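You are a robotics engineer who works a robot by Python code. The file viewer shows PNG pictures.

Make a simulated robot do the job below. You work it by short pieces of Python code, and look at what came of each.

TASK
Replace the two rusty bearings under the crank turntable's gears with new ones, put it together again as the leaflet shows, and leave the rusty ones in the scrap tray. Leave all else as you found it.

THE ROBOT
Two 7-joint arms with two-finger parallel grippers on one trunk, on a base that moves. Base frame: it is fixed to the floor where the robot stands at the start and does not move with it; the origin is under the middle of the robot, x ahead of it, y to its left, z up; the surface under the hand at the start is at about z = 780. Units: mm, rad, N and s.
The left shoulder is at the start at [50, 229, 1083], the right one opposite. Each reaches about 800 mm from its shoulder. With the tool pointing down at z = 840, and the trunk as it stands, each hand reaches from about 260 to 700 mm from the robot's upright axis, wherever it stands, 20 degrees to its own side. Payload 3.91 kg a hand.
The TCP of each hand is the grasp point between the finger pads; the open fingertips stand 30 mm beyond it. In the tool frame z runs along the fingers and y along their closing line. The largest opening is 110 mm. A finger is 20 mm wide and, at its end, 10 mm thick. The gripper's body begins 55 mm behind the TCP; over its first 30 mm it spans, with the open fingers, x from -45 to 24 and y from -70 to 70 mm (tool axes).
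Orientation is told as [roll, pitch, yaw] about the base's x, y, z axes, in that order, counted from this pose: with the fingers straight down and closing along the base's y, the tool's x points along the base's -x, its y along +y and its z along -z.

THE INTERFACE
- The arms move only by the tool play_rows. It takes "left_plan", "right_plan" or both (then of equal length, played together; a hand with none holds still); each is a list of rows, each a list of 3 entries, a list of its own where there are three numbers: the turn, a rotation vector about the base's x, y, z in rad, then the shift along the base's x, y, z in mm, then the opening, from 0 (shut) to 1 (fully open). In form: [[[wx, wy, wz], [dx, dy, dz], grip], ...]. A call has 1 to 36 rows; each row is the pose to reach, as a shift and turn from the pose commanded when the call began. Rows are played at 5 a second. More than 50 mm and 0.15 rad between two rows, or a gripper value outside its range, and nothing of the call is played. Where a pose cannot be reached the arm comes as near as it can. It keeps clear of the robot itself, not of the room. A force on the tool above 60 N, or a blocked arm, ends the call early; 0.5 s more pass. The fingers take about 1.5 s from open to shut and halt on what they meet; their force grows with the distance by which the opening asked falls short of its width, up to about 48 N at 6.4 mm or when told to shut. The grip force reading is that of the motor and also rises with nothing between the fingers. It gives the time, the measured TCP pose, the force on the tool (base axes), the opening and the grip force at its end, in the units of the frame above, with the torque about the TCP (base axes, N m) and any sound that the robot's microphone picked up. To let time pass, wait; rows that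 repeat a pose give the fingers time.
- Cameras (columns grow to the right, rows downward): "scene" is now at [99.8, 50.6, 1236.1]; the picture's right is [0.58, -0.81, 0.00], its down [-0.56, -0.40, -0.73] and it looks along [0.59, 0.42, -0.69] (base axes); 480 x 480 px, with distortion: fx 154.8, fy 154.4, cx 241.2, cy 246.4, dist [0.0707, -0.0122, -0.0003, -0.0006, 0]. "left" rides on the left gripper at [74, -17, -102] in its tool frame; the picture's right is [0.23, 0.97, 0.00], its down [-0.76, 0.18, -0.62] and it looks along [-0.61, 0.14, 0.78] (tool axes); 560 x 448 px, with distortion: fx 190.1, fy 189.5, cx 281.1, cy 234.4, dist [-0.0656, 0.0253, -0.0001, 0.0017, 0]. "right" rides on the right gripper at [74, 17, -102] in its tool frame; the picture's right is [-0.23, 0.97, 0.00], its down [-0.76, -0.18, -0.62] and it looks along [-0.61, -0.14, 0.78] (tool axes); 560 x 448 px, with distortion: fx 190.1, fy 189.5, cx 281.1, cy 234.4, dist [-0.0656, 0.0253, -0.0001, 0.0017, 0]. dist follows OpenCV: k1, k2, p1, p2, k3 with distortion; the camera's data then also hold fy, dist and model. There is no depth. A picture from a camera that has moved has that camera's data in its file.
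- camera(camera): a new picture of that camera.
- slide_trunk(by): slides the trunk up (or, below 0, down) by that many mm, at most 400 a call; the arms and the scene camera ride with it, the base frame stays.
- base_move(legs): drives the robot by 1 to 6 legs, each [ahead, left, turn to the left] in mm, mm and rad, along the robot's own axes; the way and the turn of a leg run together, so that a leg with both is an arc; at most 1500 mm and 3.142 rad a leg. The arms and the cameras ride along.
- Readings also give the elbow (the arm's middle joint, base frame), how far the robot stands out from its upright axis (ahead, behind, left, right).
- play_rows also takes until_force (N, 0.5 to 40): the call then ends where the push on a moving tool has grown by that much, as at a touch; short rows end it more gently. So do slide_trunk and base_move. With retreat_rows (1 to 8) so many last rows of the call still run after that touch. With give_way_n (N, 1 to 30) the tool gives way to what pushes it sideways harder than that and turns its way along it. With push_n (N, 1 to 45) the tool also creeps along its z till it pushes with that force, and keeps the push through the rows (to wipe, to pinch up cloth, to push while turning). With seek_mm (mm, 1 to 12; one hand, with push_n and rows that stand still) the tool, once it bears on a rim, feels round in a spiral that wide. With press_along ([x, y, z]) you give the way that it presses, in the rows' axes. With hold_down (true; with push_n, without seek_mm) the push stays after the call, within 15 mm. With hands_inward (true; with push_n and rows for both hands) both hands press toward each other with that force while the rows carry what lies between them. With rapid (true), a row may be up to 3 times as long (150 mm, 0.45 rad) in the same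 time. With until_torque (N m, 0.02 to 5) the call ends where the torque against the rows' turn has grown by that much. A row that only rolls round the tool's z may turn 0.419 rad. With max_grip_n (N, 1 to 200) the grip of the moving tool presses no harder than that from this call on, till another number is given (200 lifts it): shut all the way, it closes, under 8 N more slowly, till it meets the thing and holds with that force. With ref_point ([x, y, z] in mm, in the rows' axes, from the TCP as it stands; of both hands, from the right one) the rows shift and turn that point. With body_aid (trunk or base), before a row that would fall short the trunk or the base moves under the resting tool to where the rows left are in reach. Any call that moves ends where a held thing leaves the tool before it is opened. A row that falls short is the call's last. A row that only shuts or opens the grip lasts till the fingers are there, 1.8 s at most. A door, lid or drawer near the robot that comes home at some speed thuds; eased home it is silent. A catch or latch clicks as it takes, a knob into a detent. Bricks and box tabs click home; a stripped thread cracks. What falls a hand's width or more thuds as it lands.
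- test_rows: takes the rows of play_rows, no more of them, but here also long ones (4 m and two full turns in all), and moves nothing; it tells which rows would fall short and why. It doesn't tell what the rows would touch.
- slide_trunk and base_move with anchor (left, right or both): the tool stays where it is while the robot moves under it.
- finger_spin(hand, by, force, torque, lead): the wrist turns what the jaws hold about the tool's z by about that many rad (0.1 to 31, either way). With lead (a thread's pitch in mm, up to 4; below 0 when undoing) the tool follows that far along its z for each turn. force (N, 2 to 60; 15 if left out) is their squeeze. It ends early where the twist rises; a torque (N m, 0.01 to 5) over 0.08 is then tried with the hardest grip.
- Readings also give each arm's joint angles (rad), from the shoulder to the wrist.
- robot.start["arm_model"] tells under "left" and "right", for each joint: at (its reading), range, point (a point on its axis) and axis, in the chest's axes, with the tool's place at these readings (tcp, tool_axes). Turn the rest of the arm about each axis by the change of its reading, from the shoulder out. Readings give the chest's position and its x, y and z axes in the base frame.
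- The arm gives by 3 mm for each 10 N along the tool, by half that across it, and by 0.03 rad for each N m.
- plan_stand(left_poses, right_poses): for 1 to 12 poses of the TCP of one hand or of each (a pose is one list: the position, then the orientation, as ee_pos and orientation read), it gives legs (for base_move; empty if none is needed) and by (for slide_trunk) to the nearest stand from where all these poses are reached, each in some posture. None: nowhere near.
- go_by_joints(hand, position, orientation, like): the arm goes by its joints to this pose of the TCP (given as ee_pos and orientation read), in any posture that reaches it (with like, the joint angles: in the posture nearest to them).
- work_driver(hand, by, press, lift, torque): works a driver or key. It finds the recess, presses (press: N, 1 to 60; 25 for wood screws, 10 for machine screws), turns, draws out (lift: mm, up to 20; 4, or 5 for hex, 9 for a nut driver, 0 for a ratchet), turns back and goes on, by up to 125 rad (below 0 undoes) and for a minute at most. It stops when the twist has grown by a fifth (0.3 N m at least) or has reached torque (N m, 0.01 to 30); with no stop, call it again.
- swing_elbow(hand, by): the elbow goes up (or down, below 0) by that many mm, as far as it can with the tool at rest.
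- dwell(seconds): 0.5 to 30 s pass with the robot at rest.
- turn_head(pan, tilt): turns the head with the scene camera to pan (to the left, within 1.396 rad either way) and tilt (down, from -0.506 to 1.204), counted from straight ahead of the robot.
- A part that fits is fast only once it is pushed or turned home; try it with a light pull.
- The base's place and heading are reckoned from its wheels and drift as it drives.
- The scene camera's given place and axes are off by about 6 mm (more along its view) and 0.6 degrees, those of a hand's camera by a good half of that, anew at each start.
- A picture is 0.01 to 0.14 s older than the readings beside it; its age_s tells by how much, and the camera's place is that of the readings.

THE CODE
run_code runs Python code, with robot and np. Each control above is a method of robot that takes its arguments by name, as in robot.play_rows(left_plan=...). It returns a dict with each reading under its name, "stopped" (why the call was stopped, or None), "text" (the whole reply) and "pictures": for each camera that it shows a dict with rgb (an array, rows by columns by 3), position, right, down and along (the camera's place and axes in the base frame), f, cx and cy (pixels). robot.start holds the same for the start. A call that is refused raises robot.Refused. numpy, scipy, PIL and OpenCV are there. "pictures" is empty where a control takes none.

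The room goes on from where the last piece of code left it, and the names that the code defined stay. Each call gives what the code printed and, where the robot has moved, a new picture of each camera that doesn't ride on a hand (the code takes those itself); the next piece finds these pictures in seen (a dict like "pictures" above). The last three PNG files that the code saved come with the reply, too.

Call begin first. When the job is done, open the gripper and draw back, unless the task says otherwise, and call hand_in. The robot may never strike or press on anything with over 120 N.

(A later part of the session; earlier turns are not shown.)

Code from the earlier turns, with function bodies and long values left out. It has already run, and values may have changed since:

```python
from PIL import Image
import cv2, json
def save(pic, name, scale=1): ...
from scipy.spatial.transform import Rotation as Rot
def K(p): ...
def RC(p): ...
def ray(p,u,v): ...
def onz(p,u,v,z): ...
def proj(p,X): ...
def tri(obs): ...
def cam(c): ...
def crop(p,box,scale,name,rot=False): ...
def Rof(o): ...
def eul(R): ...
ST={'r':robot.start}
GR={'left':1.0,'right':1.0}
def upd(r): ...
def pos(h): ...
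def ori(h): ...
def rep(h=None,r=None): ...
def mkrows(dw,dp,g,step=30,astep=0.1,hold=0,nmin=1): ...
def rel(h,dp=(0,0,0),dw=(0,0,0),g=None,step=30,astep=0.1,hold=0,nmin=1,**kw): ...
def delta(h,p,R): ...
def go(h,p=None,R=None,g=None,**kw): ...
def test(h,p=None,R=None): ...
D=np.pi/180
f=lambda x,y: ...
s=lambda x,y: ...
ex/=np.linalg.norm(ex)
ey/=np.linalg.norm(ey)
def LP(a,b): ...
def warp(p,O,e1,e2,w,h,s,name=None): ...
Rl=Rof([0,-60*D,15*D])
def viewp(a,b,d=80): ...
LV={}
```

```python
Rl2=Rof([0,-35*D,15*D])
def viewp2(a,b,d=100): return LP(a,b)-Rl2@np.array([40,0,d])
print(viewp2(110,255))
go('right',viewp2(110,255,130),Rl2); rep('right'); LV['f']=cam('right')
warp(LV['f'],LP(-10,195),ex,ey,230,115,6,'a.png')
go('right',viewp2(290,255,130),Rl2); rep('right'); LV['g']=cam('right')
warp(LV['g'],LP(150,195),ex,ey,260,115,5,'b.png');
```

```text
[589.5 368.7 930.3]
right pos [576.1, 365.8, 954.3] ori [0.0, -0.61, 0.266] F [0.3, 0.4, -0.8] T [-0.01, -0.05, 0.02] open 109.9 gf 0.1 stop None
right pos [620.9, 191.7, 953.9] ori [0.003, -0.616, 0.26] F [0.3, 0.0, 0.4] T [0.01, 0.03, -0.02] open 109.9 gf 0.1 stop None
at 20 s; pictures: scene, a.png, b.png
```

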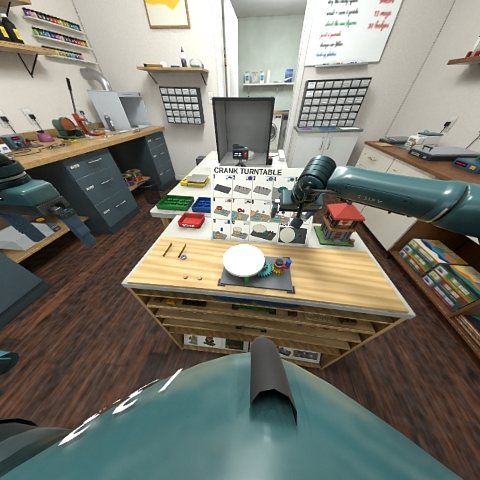

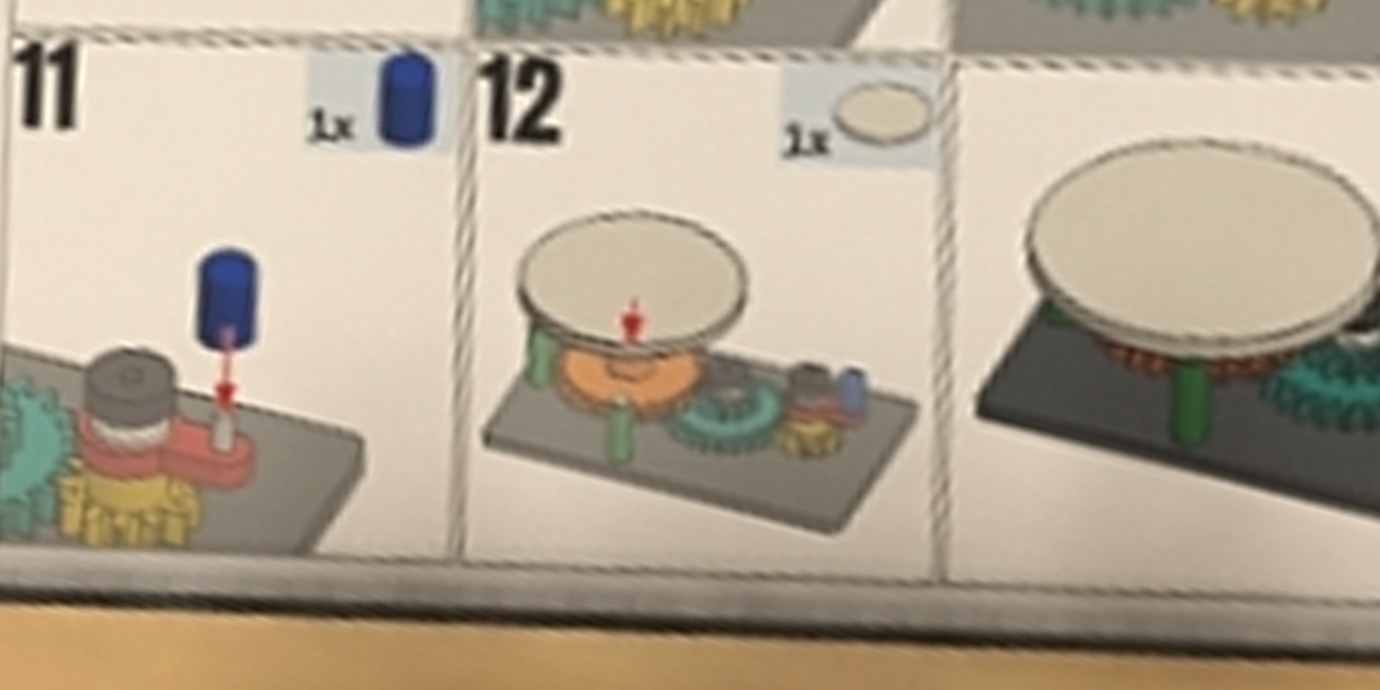

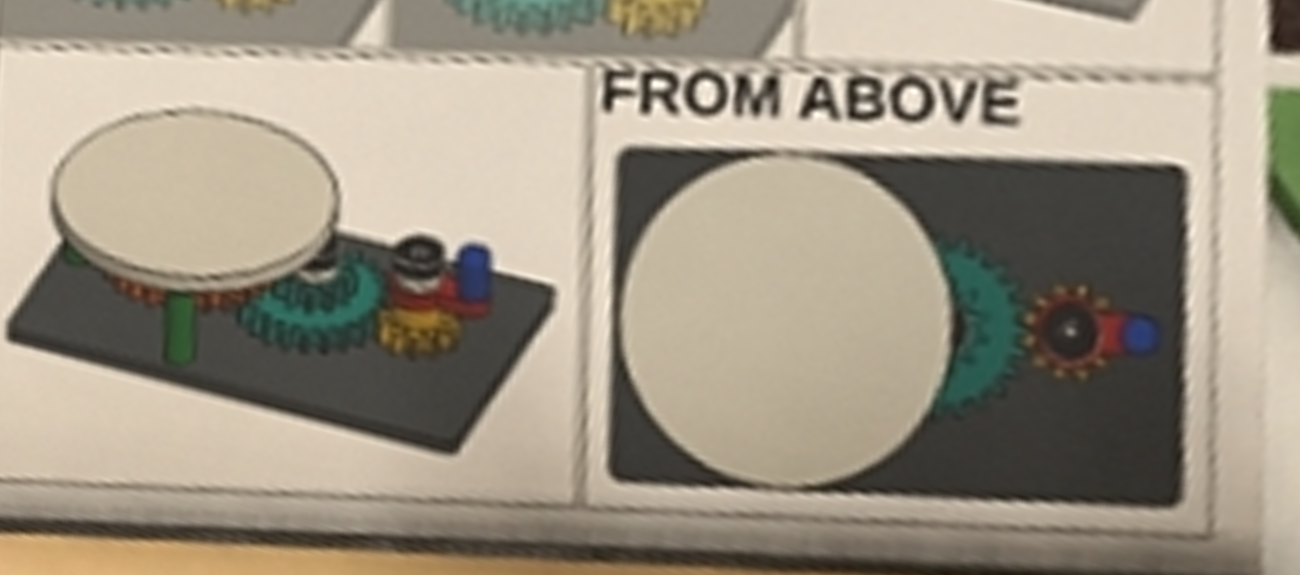

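```python
TH=0.213
def Rz(a): return Rot.from_rotvec([0,0,a]).as_matrix()
TO=np.array([0,165,0.])
def W(a,b,z): return TO+Rz(TH)@np.array([a,b,z],float)   # table frame -> base
def Tb(p): return Rz(-TH)@(np.array(p,float)-TO)
def RT(yaw=0,pitch=0,roll=0): return Rof([roll*D,pitch*D,TH+yaw*D])
TX=Rz(TH)[:,0];TY=Rz(TH)[:,1];TZ=np.array([0,0,1.])
def top(p,a,b,z,w,h,s,name):
    # top view: image right = -TY, image down = -TX ; centre (a,b)
    return warp(p,W(a+h/2,b+w/2,z),-TY,-TX,w,h,s,name)
print(Tb([475,187,849]),Tb([441,550,780]),Tb([568,348,780]),Tb([690,665,780]))
go('right',W(500,-60,960),RT(0,-10)); rep('right')
V1=cam('right'); crop(V1,(0,0,560,300),2.5,'a.png',True)
go('right',W(430,-60,930),RT(0,-40)); rep('right')
V2=cam('right'); crop(V2,(0,0,560,300),2.5,'b.png',True)
```

```text
[468.9 -78.9 849. ] [512.4 283.1 780. ] [593.8  58.8 780. ] [780.1 342.8 780. ]
right pos [498.6, 211.7, 963.3] ori [-0.003, -0.17, 0.21] F [0.6, 0.5, 0.2] T [-0.01, 0.02, -0.01] open 109.9 gf 0.0 stop None
right pos [433.4, 198.6, 928.1] ori [0.006, -0.697, 0.211] F [-0.5, -0.3, 0.1] T [-0.03, 0.01, -0.03] open 109.9 gf 0.0 stop None
at 24 s; pictures: scene, a.png, b.png
```

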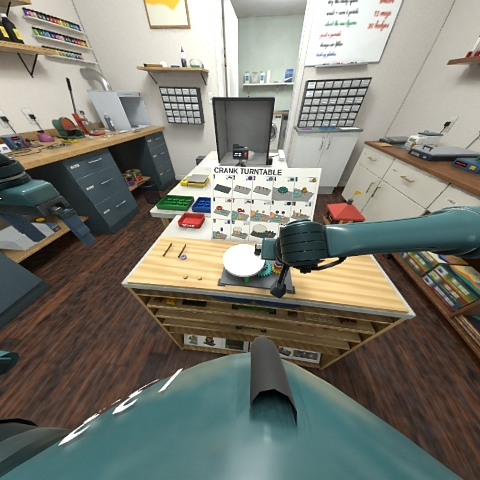

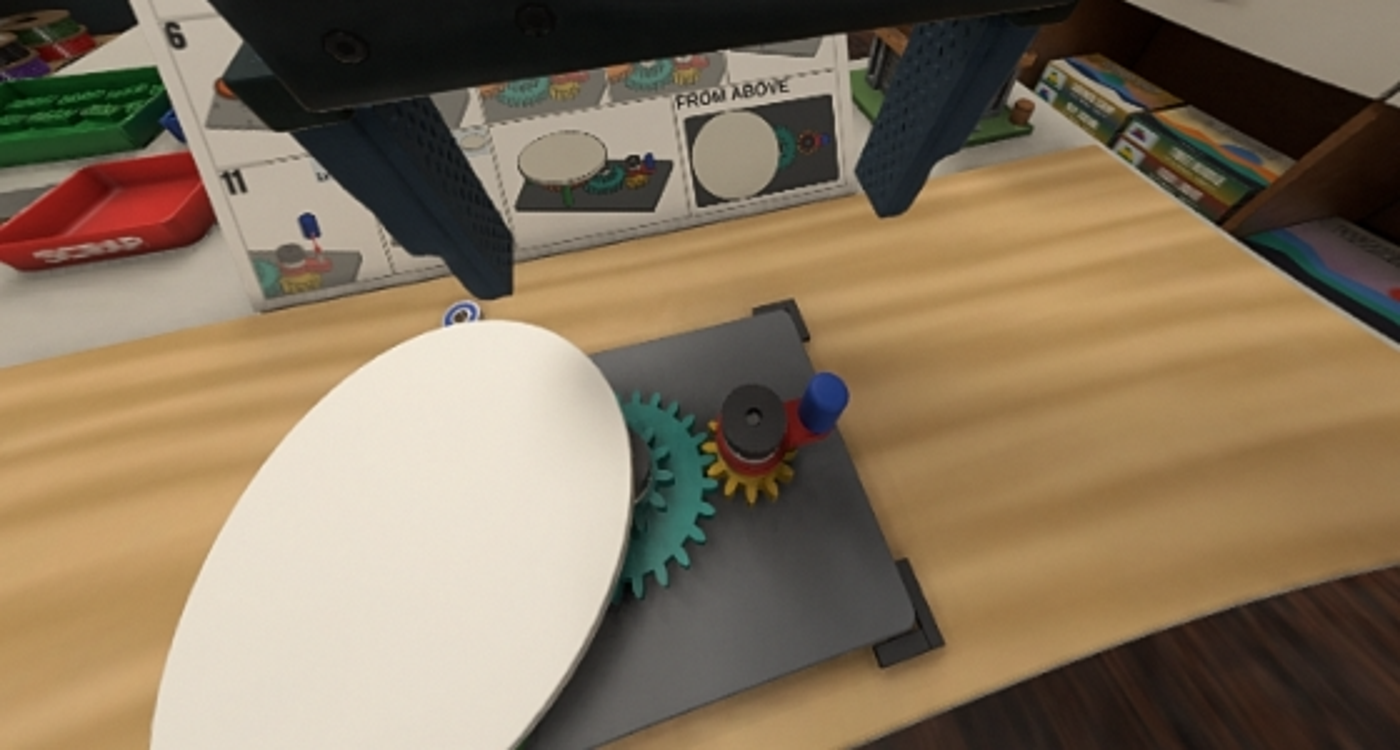

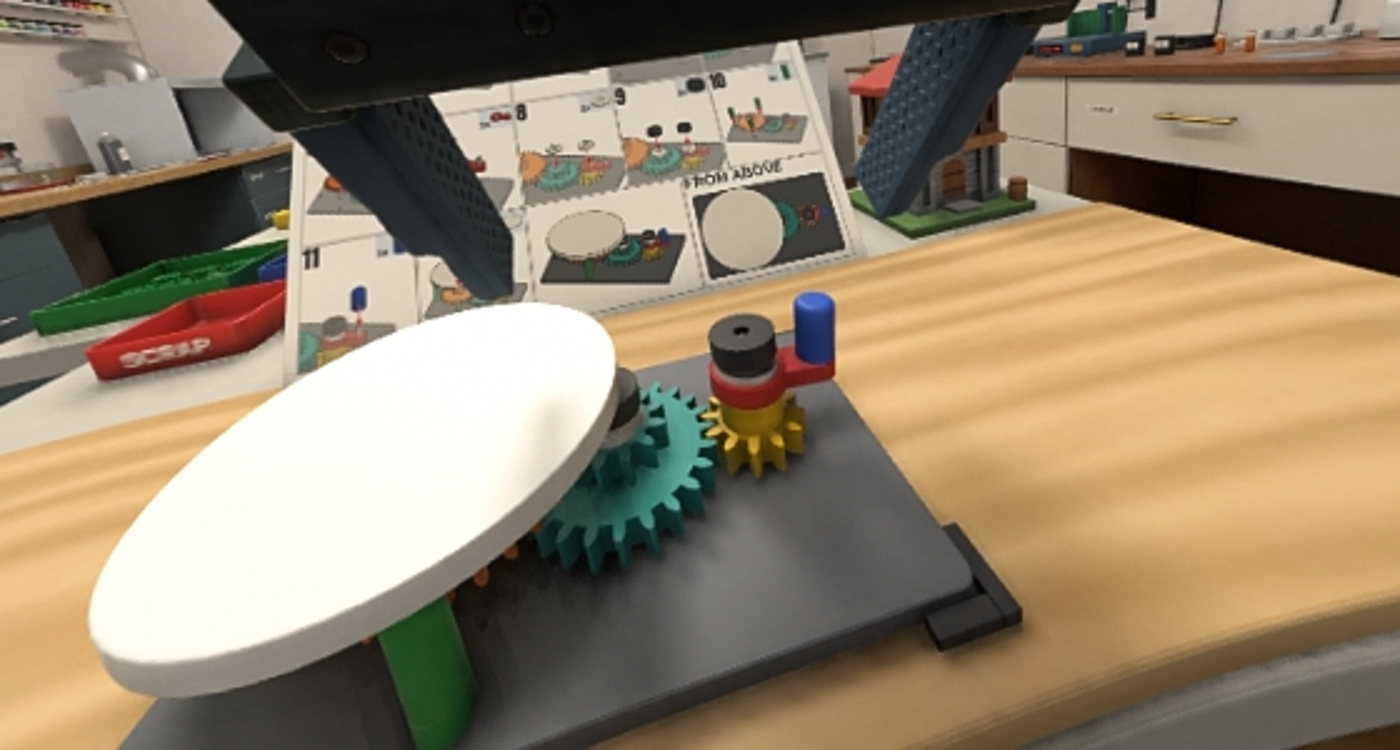

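```python
for yaw in (0,25,45):
    R=RT(yaw,-78); p=W(440,-50,890); print(yaw,Tb(p+R@np.array([74,17,-102]))); test('right',p,R)
```

```text
0 [324.8 -33.  838.8]
every row is in reach
25 [328.4 -83.3 838.8]
right hand would fall short: row 4, 5, 6 (row 4: joint 5 at its end (1 is at the shoulder); short by 3.0 mm and 0.052 rad; another posture of the arm reaches the last pose; with body_aid the robot looks for a place from which the rows are in reach)
45 [ 346.6 -119.4  838.8]
right hand would fall short: row 5, 6, 7, 8 (row 5: joint 5 at its end (1 is at the shoulder); short by 6.0 mm and 0.122 rad; another posture of the arm reaches the last pose; with body_aid the robot looks for a place from which the rows are in reach)
at 24 s; pictures: scene
```

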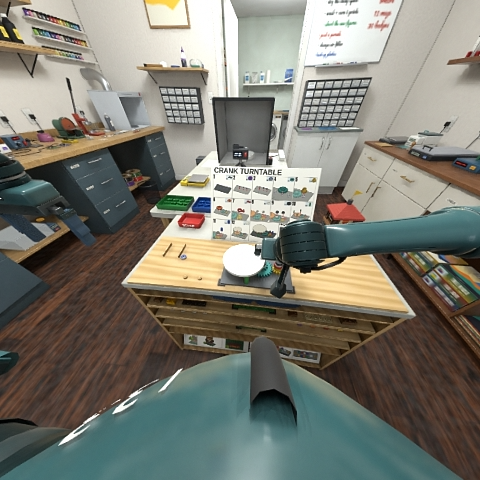

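```python
def T3(*obs):
    X,e=tri(obs); return Tb(X),np.round(e,1)
print('cap',T3((V1,*f(753,415)),(V2,*f(741,330))))
print('handle',T3((V1,*f(828,388)),(V2,*f(814,300))))
print('bracket out corner',T3((V1,*f(943,643)),(V2,*f(1021,608))))
from scipy.optimize import least_squares
def fitcircle(obs,x0,fix={}):
    # obs: list of (pic, [(u,v)...]); x0=(a,b,z,r)
    free=[i for i in range(4) if i not in fix]
    def full(x):
        y=np.array(x0,float); y[free]=x
        for k,v in fix.items(): y[k]=v
        return y
    def res(x):
        a,b,z,r=full(x); out=[]
        t=np.linspace(0,2*np.pi,720,endpoint=False)
        P=TO+(np.stack([a+r*np.cos(t),b+r*np.sin(t),z+0*t],1))@Rz(TH).T
        for p,uv in obs:
            q=proj(p,P); tg=np.roll(q,-1,0)-np.roll(q,1,0); tg/=np.linalg.norm(tg,axis=1)[:,None]
            for w in uv:
                d=np.array(w)-q; i=np.argmin((d**2).sum(1)); out.append(d[i,0]*tg[i,1]-d[i,1]*tg[i,0])
        return np.array(out)
    s_=least_squares(res,np.array(x0,float)[free],diff_step=1e-4)
    return full(s_.x),np.sqrt(np.mean(s_.fun**2))
pl=fitcircle([(V1,[f(*q) for q in [(153,730),(200,567),(300,422),(400,347),(490,321),(570,345),(620,415),(631,490),(615,580),(570,672)]]),(V2,[f(*q) for q in [(90,610),(130,520),(220,432),(330,362),(440,317),(530,303),(590,318),(615,360),(590,430),(520,508),(400,590),(250,655),(150,665)]])],(467,30,850,75))
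print(pl)
```

```text
cap (array([472.7, -74. , 852.6]), array([0.1, 0.1]))
handle (array([ 473.4, -105.3,  857.5]), array([0.2, 0.2]))
bracket out corner (array([ 394.7, -128. ,  794. ]), array([0.4, 0.4]))
(array([470.3,  46.2, 853.4,  71.2]), np.float64(1.096996987943712))
at 24 s; pictures: none, as the robot has not moved
```

```python
go('right',W(430,-40,900),RT(0,-80),hold=2); rep('right')
V3=cam('right'); print(Tb(V3['position'])); crop(V3,(100,60,460,260),4,'a.png',True)
```

```text
right pos [429.2, 217.1, 898.5] ori [-0.014, -1.401, 0.221] F [0.3, 0.6, 0.3] T [0.0, 0.01, -0.01] open 109.9 gf 0.1 stop None
[318.4 -22.9 841.6]
at 26 s; pictures: scene, a.png
```

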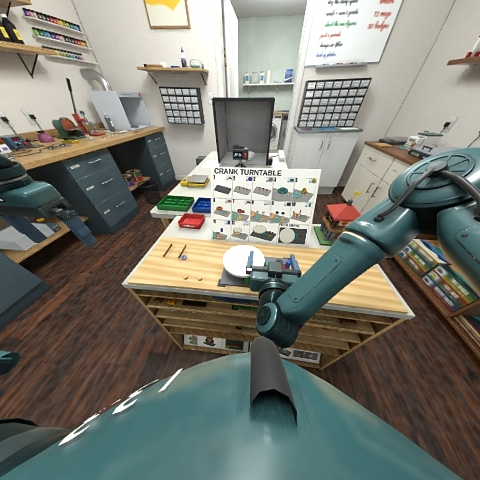

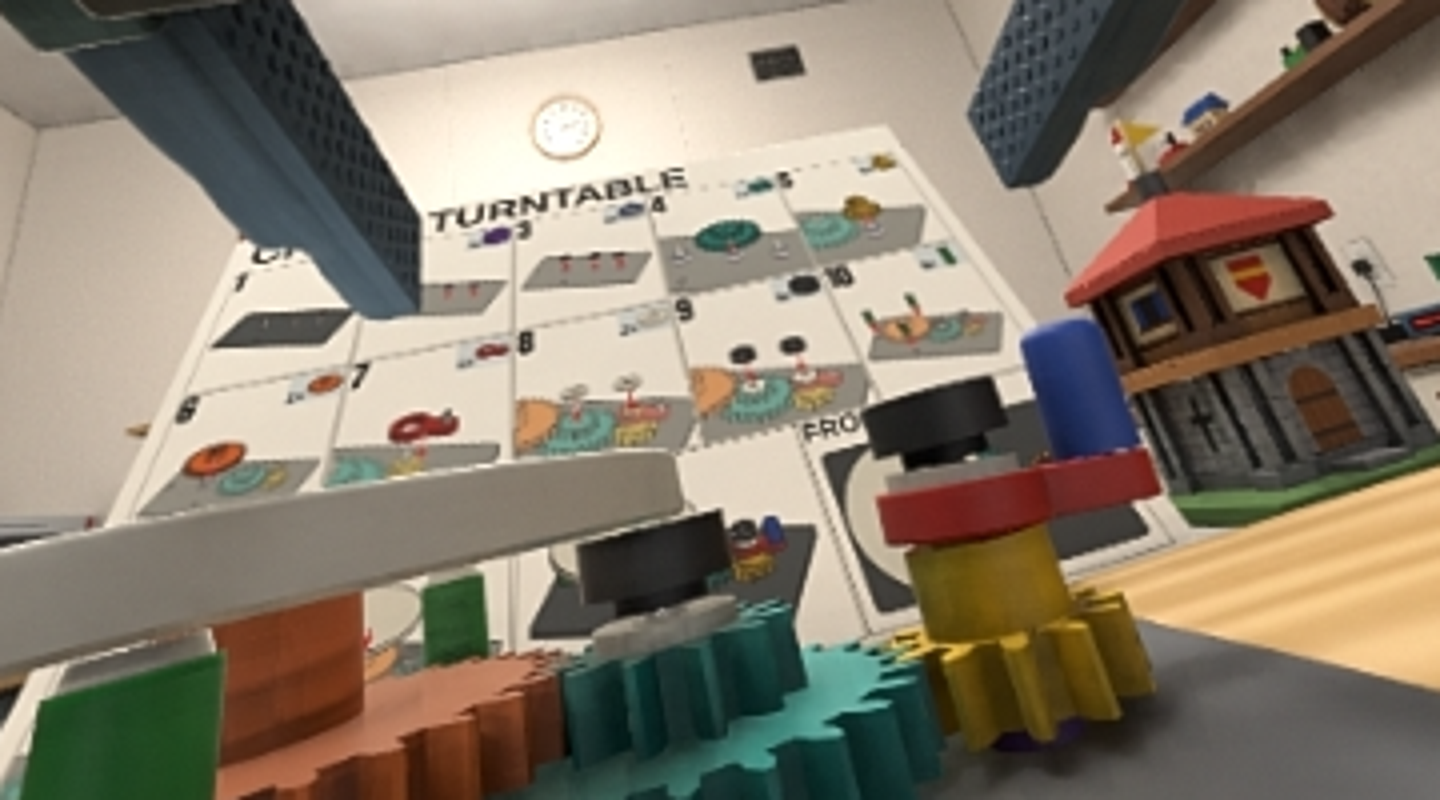

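```python
R=RT(0,-90);p=W(430,-30,880);test('right',p,R)
go('right',p,R,hold=2); rep('right')
V4=cam('right'); print(Tb(V4['position'])); 
warp(V4,W(471,130,880),-TY,-TZ,260,110,5.5,'a.png');
```

```text
every row is in reach
right pos [427.6, 225.9, 880.0] ori [-0.738, -1.565, 0.95] F [0.1, -0.7, 0.2] T [0.0, 0.01, 0.01] open 109.9 gf 0.2 stop None
[328.5 -13.3 804.1]
at 27 s; pictures: scene, a.png
```

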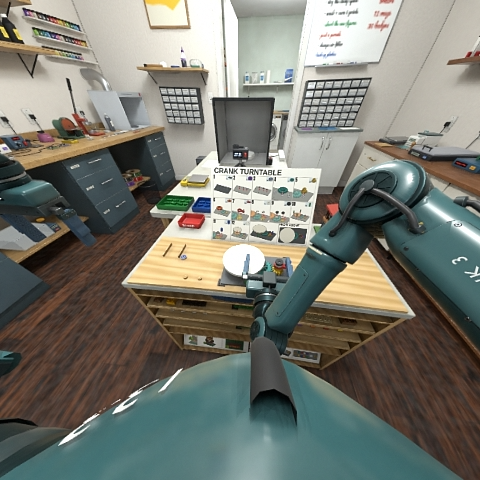

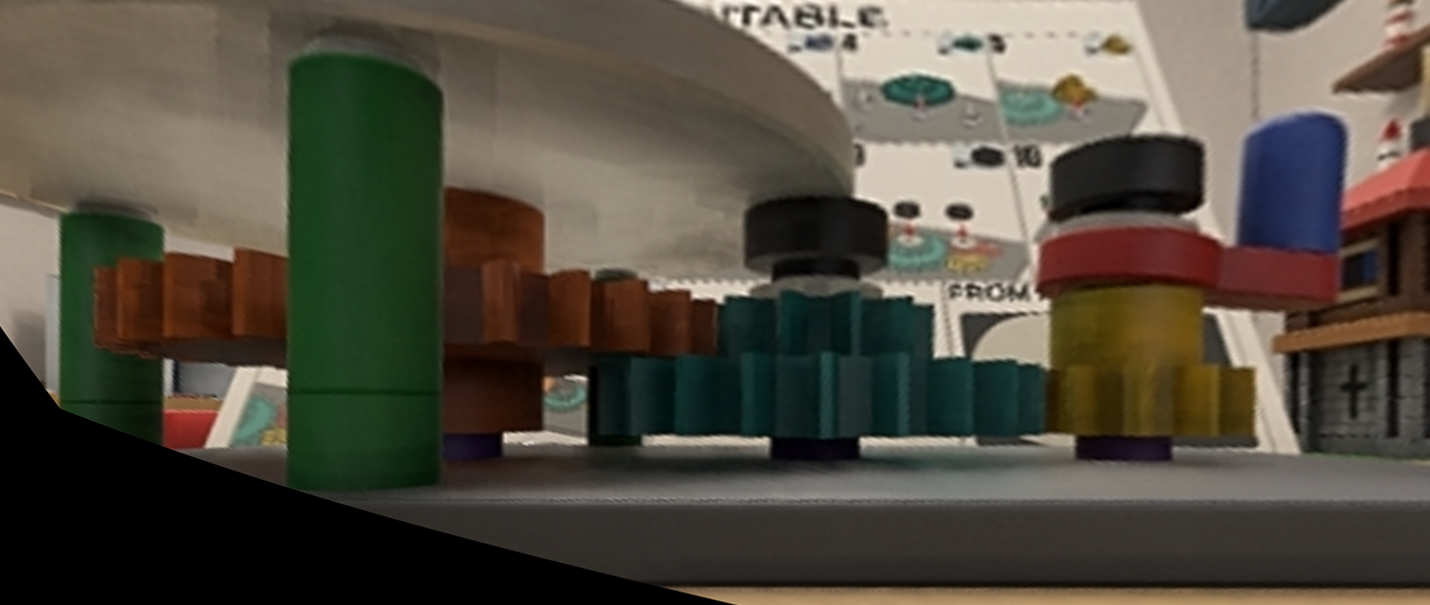

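```python
go('right',W(440,-60,930),RT(0,-60))
go('right',W(430,-220,980),RT(0,0),hold=1); rep('right')
go('left',W(500,290,950),RT(0,-5),hold=2); rep('left')
U1=cam('left'); crop(U1,(0,0,560,300),2.5,'a.png',True)
go('left',W(450,270,880),RT(0,-30),hold=2); rep('left')
U2=cam('left'); crop(U2,(0,0,560,300),2.5,'b.png',True)
```

```text
right pos [464.5, 39.9, 980.4] ori [0.008, 0.001, 0.215] F [-0.1, 0.0, 0.4] T [0.01, -0.03, 0.02] open 109.9 gf 0.0 stop None
left pos [424.7, 553.5, 950.1] ori [-0.004, -0.088, 0.215] F [0.5, 0.4, -0.7] T [0.03, 0.0, -0.01] open 109.8 gf 0.1 stop None
left pos [384.6, 524.7, 879.4] ori [0.0, -0.519, 0.209] F [0.0, -0.7, -0.2] T [-0.01, -0.02, 0.0] open 109.8 gf 0.0 stop None
at 34 s; pictures: scene, a.png, b.png
```

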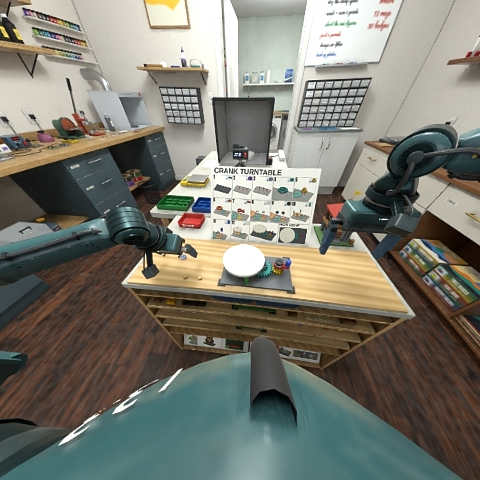

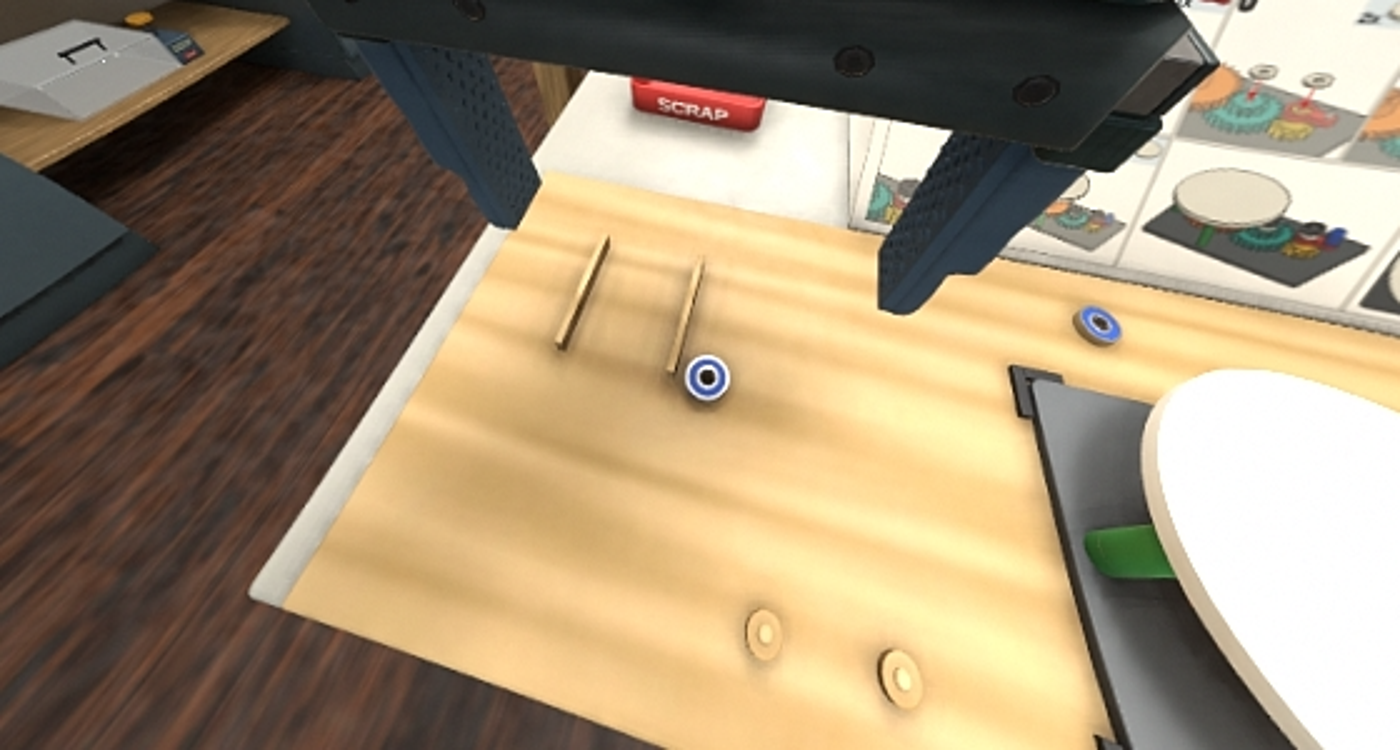

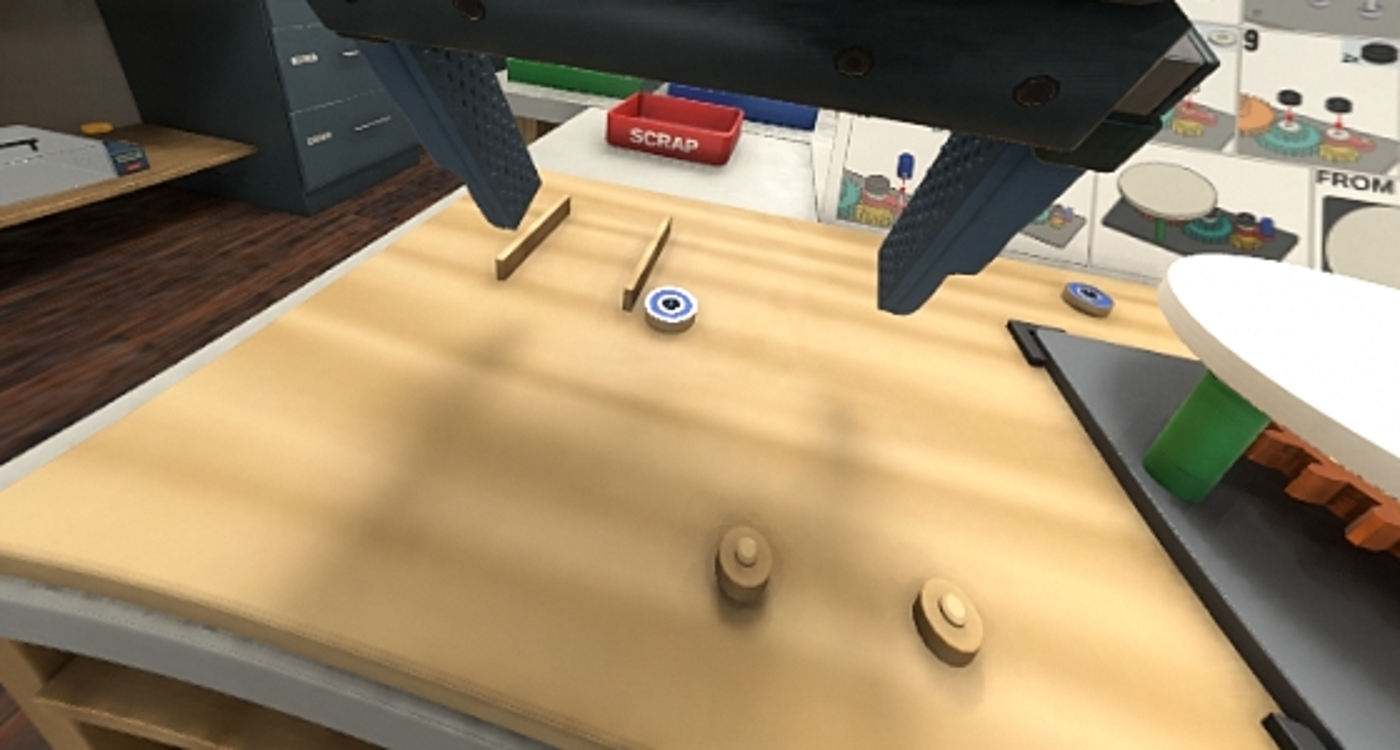

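```python
import time
CM={h:dict(p=pos(h),R=ori(h),res=[]) for h in ('left','right')}
LOG=[]
def resync(h):
    CM[h]=dict(p=pos(h),R=ori(h),res=[])
def play(h,wps,g=None,quiet=False,**kw):
    """wps: list of (p,R[,g]) absolute poses, one per row"""
    c=CM[h]; rows=[]
    if g is not None: GR[h]=g
    for w in wps:
        if len(w)>2: GR[h]=w[2]
        rows.append([list(map(float,Rot.from_matrix(w[1]@c['R'].T).as_rotvec())),list(map(float,np.array(w[0])-c['p'])),float(GR[h])])
    r=upd(robot.play_rows(**{h+'_plan':rows},**kw))
    if r['stopped'] or any(k in kw for k in ('push_n','give_way_n')):
        print('STOPPED/RESYNC:',r['stopped']); resync(h)
    else:
        c['p']=np.array(wps[-1][0],float); c['R']=wps[-1][1]
        e=np.r_[pos(h)-c['p'],Rot.from_matrix(ori(h)@c['R'].T).as_rotvec()*1000]
        c['res'].append(e); c['last']=e
    extra=[l for l in r['text'].split('\n') if not l.startswith(('time','left_','right_','trunk travel','robot x','stands out','chest','head pan'))]
    if extra and not quiet: print('TXT:',extra)
    return r
def line(p0,R0_,p1,R1,step=30,astep=0.1,nmin=1):
    dw=Rot.from_matrix(R1@R0_.T).as_rotvec(); dp=np.array(p1,float)-p0
    n=int(max(nmin,np.ceil(np.linalg.norm(dp)/step-1e-9),np.ceil(np.linalg.norm(dw)/astep-1e-9)))
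    return [(p0+dp*i/n,Rot.from_rotvec(dw*i/n).as_matrix()@R0_) for i in range(1,n+1)]
def mv(h,p=None,R=None,g=None,step=30,astep=0.1,hold=2,nmin=1,**kw):
    c=CM[h]; p=c['p'] if p is None else p; R=c['R'] if R is None else R
    w=line(c['p'],c['R'],p,R,step,astep,nmin); w+= [w[-1]]*hold
    while w:
        r=play(h,w[:36],g,**kw); w=w[36:]
        if r['stopped']: break
    return r
def tst(h,p,R):
    c=CM[h]; w=line(c['p'],c['R'],p,R,45,0.14)
    rows=[[list(map(float,Rot.from_matrix(q[1]@c['R'].T).as_rotvec())),list(map(float,q[0]-c['p'])),float(GR[h])] for q in w]
    t=robot.test_rows(**{h+'_plan':rows})['text']; print(t); return t.startswith('every')
def shot(h):
    p=dict(cam(h)); p['cp']=CM[h]['p'].copy(); p['cR']=CM[h]['R'].copy(); p['mp']=pos(h); p['mR']=ori(h); p['hand']=h
    p['pos0']=np.array(p['position']); p['RC0']=RC(p); return p
CAL=[]
for a,b,z,yaw,pit in [(520,280,900,0,0),(520,280,850,0,0),(520,280,850,40,0),(520,280,850,-40,0),(520,280,850,-80,0),(540,220,930,-40,0),(480,220,930,0,-20),(540,240,930,0,15),(520,300,880,20,-25),(560,160,930,0,0)]:
    R=RT(yaw,pit); p=W(a,b,z)
    if not tst('left',p,R): continue
    mv('left',p,R); s_=shot('left'); CAL.append(s_)
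    print(CM['left']['last'], s_['cR'].T@(s_['pos0']-s_['cp']), s_['mR'].T@(s_['pos0']-s_['mp']), Rot.from_matrix(s_['cR'].T@s_['RC0']).as_rotvec()*1000, ST['r']['chest position'])
```

```text
every row is in reach
TXT: ["left joints allow a turn about the tool's z of: [3.665, -2.443]"]
[ 0.1  0.   1.1 -0.4  2.  -2. ] [  73.6  -16.1 -104.1] [  73.9  -16.2 -102.9] [-564.3 -448.9 1291.5] [-0.6, 165.1, 1083.6]
every row is in reach
TXT: ["left joints allow a turn about the tool's z of: [3.665, -2.443]"]
[1.4 0.2 0.9 2.  0.4 0. ] [  73.2  -17.4 -101.5] [  74.6  -17.1 -100.6] [-569.3 -448.6 1289.3] [-1.0, 165.0, 1085.2]
every row is in reach
TXT: ["left joints allow a turn about the tool's z of: [4.363, -1.745]"]
[ 1.3 -0.2 -1.1  0.4  2.2  0.9] [  73.6  -18.4 -102.5] [  74.4  -16.9 -103.6] [-569.6 -447.8 1285.7] [-0.4, 164.6, 1081.0]
every row is in reach
TXT: ["left joints allow a turn about the tool's z of: [2.967, -3.142]"]
[ 0.5 -0.7  0.   0.8 -2.7  0.1] [  73.1  -17.2 -102.8] [  73.7  -16.6 -103. ] [-568.3 -450.6 1285.8] [-0.8, 164.9, 1083.8]
every row is in reach
TXT: ["left joints allow a turn about the tool's z of: [2.269, -3.84]"]
[ 0.3 -0.1 -0.8 -1.3 -4.8 -2.7] [  74.8  -16.4 -101. ] [  74.7  -16.5 -102.1] [-571.3 -450.7 1290.3] [-0.8, 164.9, 1083.8]
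every row is in reach
TXT: ["left joints allow a turn about the tool's z of: [2.967, -2.967]"]
[-0.5 -0.3 -0.6  3.  -5.  -1.9] [  74.6  -17.4 -101. ] [  74.   -16.5 -101.9] [-572.3 -447.7 1289.2] [-0.8, 164.9, 1084.1]
every row is in reach
TXT: ["left joints allow a turn about the tool's z of: [4.014, -2.094]"]
[ 2.6 -0.5  0.6 -1.9 -4.4  4. ] [  72.4  -18.2 -101.5] [  74.5  -16.9 -102. ] [-566.9 -450.2 1284.9] [-0.5, 164.4, 1085.5]
every row is in reach
TXT: ["left joints allow a turn about the tool's z of: [3.491, -2.443]"]
[-0.5 -0.2 -1.6  6.5 -2.5  0.5] [  74.1  -17.7 -100. ] [  73.7  -16.8 -102.1] [-575.7 -449.7 1285.5] [-1.8, 165.0, 1085.1]
every row is in reach
TXT: ["left joints allow a turn about the tool's z of: [4.363, -1.92]"]
[ 1.1 -1.8  1.4  4.2  1.8 -5. ] [  74.4  -18.7 -102.1] [  74.8  -16.8 -100.9] [-569.5 -452.9 1292.2] [-2.1, 165.1, 1085.6]
every row is in reach
TXT: ["left joints allow a turn about the tool's z of: [3.665, -2.269]"]
[ 0.9 -3.3 -3.3  4.2 -5.2 -1. ] [ 73.8 -21.  -98.6] [  73.4  -17.4 -102.4] [-573.9 -451.9 1286.2] [-2.2, 165.2, 1085.7]
at 57 s; pictures: scene
```

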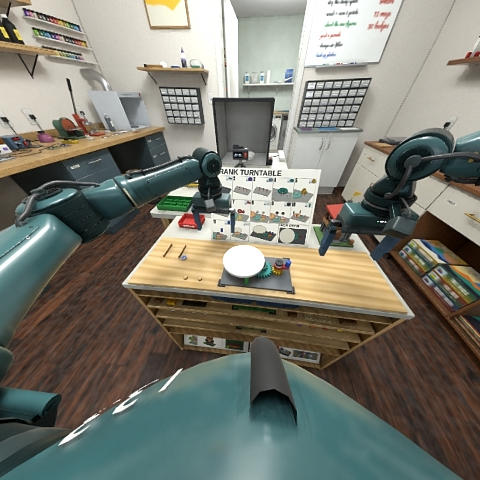

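```python
pts={'b1':T3((U1,*f(707,377)),(U2,*f(671,303))),'b2':T3((U1,*f(1099,323)),(U2,*f(1088,294))),'p1':T3((U1,*f(764,633)),(U2,*f(746,545))),'p2':T3((U1,*f(903,680)),(U2,*f(954,607))),
 'r1a':T3((U1,*f(672,368)),(U2,*f(627,291))),'r1b':T3((U1,*f(701,256)),(U2,*f(668,215))),'r2a':T3((U1,*f(560,343)),(U2,*f(500,261))),'r2b':T3((U1,*f(606,235)),(U2,*f(567,196)))}
for k,v in pts.items(): print(k,v)
rows=[]
for k in ['b1','b2','p1','p2']:
    a,b,z=pts[k][0]
    rows.append(np.hstack([top(c,a,b,z,36,36,4,None) for c in CAL]))
Image.fromarray(np.vstack(rows)).save('a.png')
```

```text
b1 (array([500.7, 281.9, 797. ]), array([0.9, 0.9]))
b2 (array([581. ,  66.8, 795.5]), array([1., 1.]))
p1 (array([412.2, 240.3, 798.7]), array([0.7, 0.7]))
p2 (array([411.9, 189.1, 797.3]), array([0.6, 0.6]))
r1a (array([500. , 300.9, 798.8]), array([1.6, 1.6]))
r1b (array([566.8, 300.4, 802.4]), array([1.1, 1.1]))
r2a (array([497.5, 360.2, 801.3]), array([1.3, 1.3]))
r2b (array([567.9, 361. , 801.1]), array([1.4, 1.4]))
at 57 s; pictures: a.png
```

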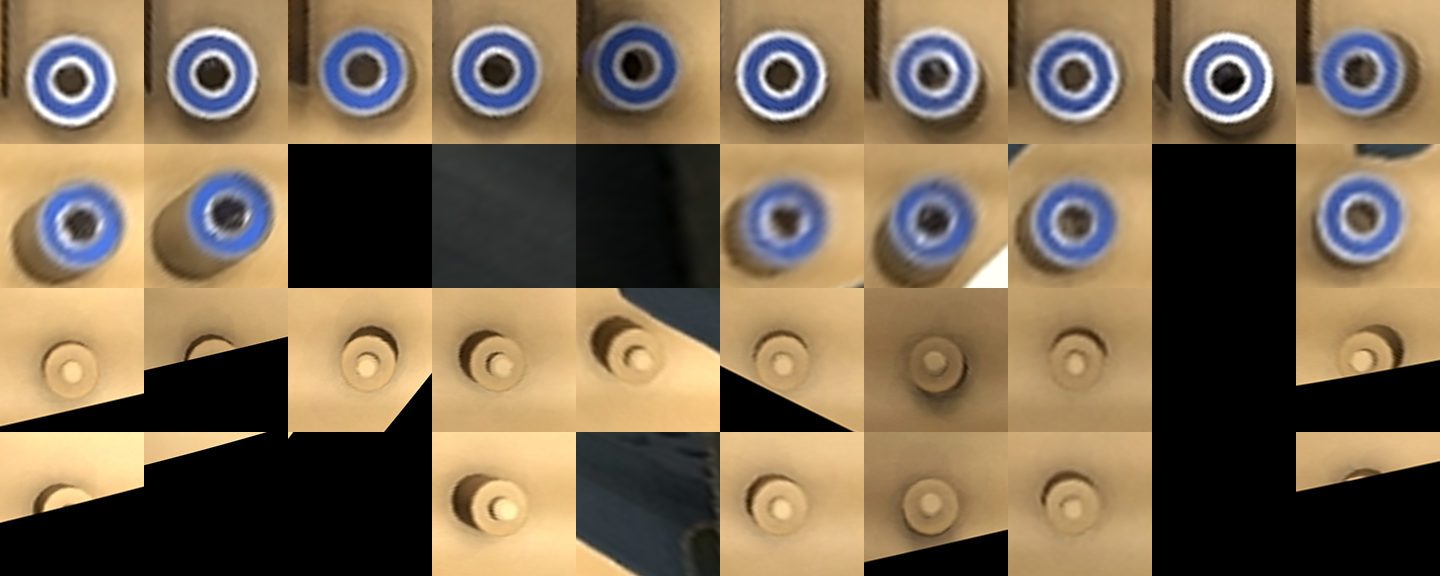

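```python
def bluecen(p,a,b,z,w=32,s=6):
    im=top(p,a,b,z,w,w,s,None).astype(float)
    m=np.clip((im[...,2]-im[...,0]-15)/40,0,1)
    if m.sum()/s/s<100: return None
    yy,xx=np.mgrid[:m.shape[0],:m.shape[1]]
    mm=(m>0.5)
    # fit circle to outer boundary
    cs,_=cv2.findContours(mm.astype(np.uint8),cv2.RETR_EXTERNAL,cv2.CHAIN_APPROX_NONE); c=max(cs,key=cv2.contourArea)
    (cx,cy),(d1,d2),_=cv2.fitEllipse(c)
    return np.array([a+w/2-cy/s,b+w/2-cx/s,z]),(d1/s,d2/s)
OB=[]
for i,c in enumerate(CAL):
    for j,k in enumerate(['b1','b2']):
        r=bluecen(c,*pts[k][0])
        if r is not None: OB.append((i,j,proj(c,W(*r[0]))[0])); print(i,k,r[0],np.round(r[1],1))
man={'p1':{0:(72,371),2:(367,365),3:(501,365),4:(637,357),5:(783,365),6:(934,362),7:(1075,364),9:(1361,361)},'p2':{3:(505,510),5:(786,509),6:(931,504),7:(1073,509)}}
for j,k in ((2,'p1'),(3,'p2')):
    a,b,z=pts[k][0]
    for i,(x,y) in man[k].items():
        OB.append((i,j,proj(CAL[i],W(a+18-(y-144*j)/4,b+18-(x-144*i)/4,z))[0]))
X0=np.array([W(*pts[k][0]) for k in ['b1','b2','p1','p2']])
def adj(p,he,dp=np.zeros(6)):
    q=dict(p); R=p['RC0']@Rot.from_rotvec(he[3:]/1000).as_matrix(); R=Rot.from_rotvec(dp[3:]/1000).as_matrix()@R
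    q['position']=p['pos0']+p['RC0']@he[:3]+dp[:3]; q['right'],q['down'],q['along']=R.T; return q
def res(x,sp=0.3,sr=1.0):
    he=x[:6];X=x[6:18].reshape(4,3);dp=x[18:].reshape(-1,6)
    cs=[adj(c,he,dp[i]) for i,c in enumerate(CAL)]
    o=[(proj(cs[i],X[j])[0]-uv)/0.3 for i,j,uv in OB]
    return np.r_[np.concatenate(o),he[:3]/2.5,he[3:]/5,(dp[:,:3]/sp).ravel(),(dp[:,3:]/sr).ravel()]
for sp,sr in((0.01,0.01),(0.5,2)):
    S=least_squares(res,np.r_[np.zeros(6),X0.ravel(),np.zeros(6*len(CAL))],args=(sp,sr))
    print(sp,S.x[:6],np.sqrt(np.diag(np.linalg.inv(S.jac.T@S.jac)))[:6],'rms px',np.sqrt(np.mean(S.fun[:2*len(OB)]**2))*.3); print([Tb(x) for x in S.x[6:18].reshape(4,3)])
print(S.x[18:].reshape(-1,6))
```

```text
0 b1 [498.7 282.2 797. ] [19.1 19.2]
0 b2 [578.7  64.7 795.5] [19.6 19.6]
1 b1 [500.2 282.8 797. ] [19.1 19.2]
1 b2 [581.4  63.7 795.5] [19.6 19.8]
2 b1 [501.1 281.2 797. ] [19.6 19.7]
3 b1 [500.9 283.7 797. ] [19.1 19.3]
4 b1 [502.5 284.6 797. ] [18.6 18.6]
5 b1 [499.9 284.7 797. ] [18.8 19. ]
5 b2 [579.4  68.7 795.5] [18.2 19. ]
6 b1 [500.3 282.5 797. ] [18.3 18.6]
6 b2 [579.5  67.8 795.5] [18.1 19. ]
7 b1 [499.9 283.4 797. ] [18.7 18.8]
7 b2 [579.5  68.2 795.5] [19.1 19.2]
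8 b1 [499.2 281.  797. ] [18.3 18.5]
9 b1 [500.9 284.  797. ] [19.1 19.3]
9 b2 [580.7  68.3 795.5] [19.3 19.4]
0.01 [-1.9  0.8  3.6 -3.  10.4 -8.8] [0.3 0.3 0.3 1.3 1.1 1.4] rms px 0.6257628746526973
[array([502.6, 282.1, 797.6]), array([582.7,  71.3, 797.9]), array([414.9, 239.4, 799. ]), array([415.8, 189.6, 800. ])]
0.5 [-1.3  1.   3.8 -3.1  4.8 -3.3] [0.6 0.9 1.  3.2 2.9 3. ] rms px 0.14161251507934658
[array([502.8, 282.2, 798.3]), array([581.5,  70.8, 798.4]), array([415.3, 240.3, 799.7]), array([415.5, 190.2, 799.8])]
[[ 0.7  0.  -0.2  1.  -1.6  1.2]
 [ 0.1 -0.1 -0.1  0.1 -0.  -0.6]
 [-0.2  0.2 -0.4  0.2  0.2 -0.3]
 [ 0.1  0.1 -0.3  0.4 -0.3  0.5]
 [-0.1 -0.2  0.2 -1.1  0.7  0.9]
 [ 0.   0.3 -0.1  1.  -0.7 -1.2]
 [-0.3 -0.   0.2 -0.1  0.3  0.9]
 [-0.1 -0.5  0.7 -2.4 -0.1 -0.2]
 [ 0.2  0.2  0.1  0.5 -0.5  0.1]
 [-0.6 -0.  -0.2  0.   2.3  0.4]]
at 57 s; pictures: none, as the robot has not moved
```

```python
_play=play
def play(h,wps,g=None,quiet=False,**kw):
    r=_play(h,wps,g,True,**kw)
    extra=[l for l in r['text'].split('\n') if not l.startswith(('time','left_','right_','trunk travel','robot x','stands out','chest','head pan','left joints allow','right joints allow'))]
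    if extra and not quiet: print('TXT:',extra)
    return r
mv('left',W(505,282,900),RT(0))
REP=[]
for a,b,z,yaw,pit in [(503,282,850,0,0),(503,282,850,60,0),(503,282,850,100,0),(503,282,850,30,0),(503,282,850,0,0),(503,282,850,-60,0),(503,282,850,-120,0),(503,282,850,-160,0),(503,282,850,-90,0),(503,282,850,0,0),(503,282,900,0,0),(503,282,850,0,0),(540,282,850,0,0),(503,282,850,0,0),(503,250,850,0,0),(503,282,850,0,0)]:
    R=RT(yaw,pit); p=W(a,b,z)
    mv('left',p,R); s_=shot('left'); CAL.append(s_)
    r=bluecen(s_,502,282,798)
    if (a,b,z,yaw)==(503,282,850,0): REP.append(s_)
    print(yaw,CM['left']['last'], r[0], proj(s_,W(*r[0]))[0], ST['r']['chest position'])
    OB.append((len(CAL)-1,0,proj(s_,W(*r[0]))[0]))
    r=bluecen(s_,581,68,798)
    if r is not None and abs(r[1][0]-19)<2 and abs(r[1][1]-19)<2: OB.append((len(CAL)-1,1,proj(s_,W(*r[0]))[0]))
for sp,sr in ((0.01,0.01),(0.4,1.5)):
    S=least_squares(res,np.r_[np.zeros(6),X0.ravel(),np.zeros(6*len(CAL))],args=(sp,sr))
    print(sp,S.x[:6],np.sqrt(np.diag(np.linalg.inv(S.jac.T@S.jac)))[:6],'rms px',np.sqrt(np.mean(S.fun[:2*len(OB)]**2))*.3); print([Tb(x) for x in S.x[6:18].reshape(4,3)])
```

```text
0 [ 1.7 -0.6 -2.3  3.  -4.5  2. ] [500.2 282.4 798. ] [281.6 189.8] [-0.1, 164.8, 1088.9]
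60 [ 1.4  0.1 -0.7  7.5  3.9  3.8] [502.3 280.1 798. ] [282.4 190.9] [-0.4, 164.7, 1087.2]
100 [ 0.5 -0.2 -0.6  0.9  5.8  2.7] [503.9 279.6 798. ] [282.4 190.3] [-0.4, 166.3, 1090.8]
30 [-0.2 -1.7  0.9  7.6 -3.9 -2.6] [502.3 280.8 798. ] [282.  190.2] [-1.5, 164.3, 1087.0]
0 [-0.  -1.9  0.9  5.2 -5.  -4. ] [499.4 282.7 798. ] [282.2 189.7] [-1.5, 164.3, 1087.0]
-60 [ 2.2  0.2 -0.6 -1.1 -7.7  0.2] [499.9 285.5 798. ] [280.6 188.7] [-0.7, 163.6, 1091.2]
-120 [ 1.2 -2.1  0.1 -7.   1.2 -3.6] [504.6 284.6 798. ] [280.8 190. ] [-0.9, 164.1, 1089.7]
-160 [-1.2 -0.2  0.9 -4.8 -1.8  0.5] [505.1 284.7 798. ] [280.6 190.1] [-0.9, 164.1, 1089.7]
-90 [-0.1 -0.1 -0.3 -2.5 -2.6  4.8] [502.7 284.7 798. ] [281.1 190.5] [-0.8, 165.5, 1094.6]
0 [-0.2 -1.3  0.9  3.6 -2.3  0. ] [500.5 282.1 798. ] [281.8 189. ] [-0.7, 165.9, 1097.4]
0 [ 2.1 -0.7  2.2  3.6 -2.3 -2. ] [500.4 283.1 798. ] [282.7 168.2] [-0.6, 163.9, 1091.9]
0 [ 1.6 -2.4  2.   3.6 -2.3 -2. ] [500.  283.5 798. ] [284.3 189.1] [-0.7, 163.8, 1091.9]
0 [ 0.7 -0.9 -0.8  3.6 -2.3 -2. ] [500.3 282.5 798. ] [294.  146.9] [-0.7, 163.9, 1091.9]
0 [ 0.7  0.6  0.6  3.6 -2.3 -2. ] [500.2 282.2 798. ] [281.  189.1] [-1.0, 166.0, 1096.3]
0 [-0.8 -1.2  0.1  3.6 -2.3 -2. ] [500.2 282.  798. ] [316.3 198.8] [-1.0, 166.0, 1096.3]
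0 [-0.  -0.4  0.4  3.6 -2.3 -2. ] [500.  281.7 798. ] [281.9 189.8] [-1.0, 165.9, 1096.3]
0.01 [-1.3  0.8  3.8 -2.7  8.  -8.7] [0.1 0.3 0.3 1.2 0.8 1. ] rms px 0.6783676987879846
[array([502.9, 282.6, 797.1]), array([583.2,  71. , 797.5]), array([415. , 239.7, 799. ]), array([415.8, 189.9, 800. ])]
0.4 [-0.7  1.1  4.  -2.5  3.7 -4.1] [0.3 0.7 0.8 2.7 2.  2.3] rms px 0.1590211716738476
[array([503. , 282.7, 797.7]), array([582. ,  70.9, 797.9]), array([415.3, 240.7, 799.2]), array([415.6, 190.5, 799.5])]
at 89 s; pictures: scene
```

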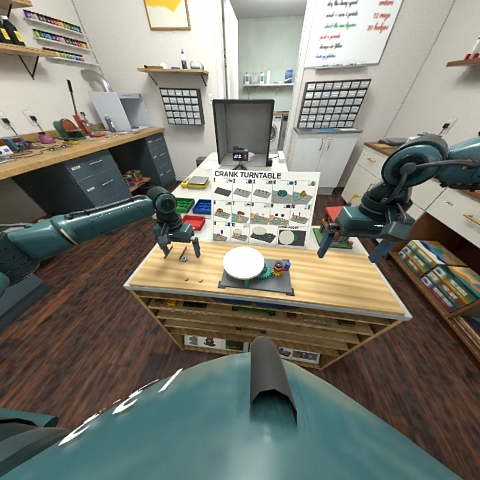

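```python
HE={'left':np.array([-0.9,1.0,3.9,-2.6,5.0,-5.5]),'right':np.zeros(6)}
_shot=shot
def shot(h): return adj(_shot(h),HE[h])
def bpx():
    s_=shot('left'); r=bluecen(s_,502.5,282.5,797.7); uv=proj(s_,W(*r[0]))[0]
    q=dict(s_); return np.round(uv,2).tolist(), np.round(r[0][:2],2).tolist(), np.round(Tb(pos('left')),1).tolist()
mv('left',W(503,282,900)); mv('left',W(503,282,850),hold=0); print(bpx())
for i in range(3):
    mv('left',hold=4); print('hold',bpx())
for i in range(1,6):
    mv('left',W(503,282+0.5*i,850),hold=2); print(0.5*i,bpx())
for i in range(4,-3,-1):
    mv('left',W(503,282+0.5*i,850),hold=2); print(0.5*i,bpx())
```

```text
([284.12, 189.23], [503.36, 282.27], [503.4, 279.0, 852.3])
hold ([283.64, 188.87], [503.33, 282.25], [503.5, 279.5, 852.6])
hold ([283.66, 188.91], [503.36, 282.26], [503.4, 279.4, 852.6])
hold ([283.73, 188.9], [503.34, 282.32], [503.4, 279.4, 852.6])
0.5 ([283.75, 188.89], [503.32, 282.33], [503.4, 279.4, 852.6])
1.0 ([282.38, 189.36], [503.64, 283.04], [503.1, 280.9, 851.8])
1.5 ([281.17, 188.17], [503.48, 282.77], [503.7, 281.8, 850.8])
2.0 ([280.98, 188.32], [503.51, 282.74], [503.5, 281.9, 850.7])
2.5 ([279.89, 188.12], [502.16, 282.77], [502.3, 282.4, 851.3])
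2.0 ([280.82, 188.29], [503.59, 282.67], [504.3, 283.6, 850.6])
1.5 ([281.02, 188.29], [503.64, 282.67], [504.3, 283.4, 850.6])
1.0 ([280.91, 188.77], [503.34, 283.02], [504.1, 283.3, 849.3])
0.5 ([282.12, 188.9], [503.64, 282.93], [504.6, 280.3, 849.6])
0.0 ([282.2, 188.89], [503.62, 282.97], [504.6, 280.3, 849.6])
-0.5 ([282.13, 188.87], [503.62, 282.91], [504.6, 280.3, 849.6])
-1.0 ([283.9, 188.53], [502.13, 282.77], [504.2, 280.6, 850.9])
at 102 s; pictures: scene
```

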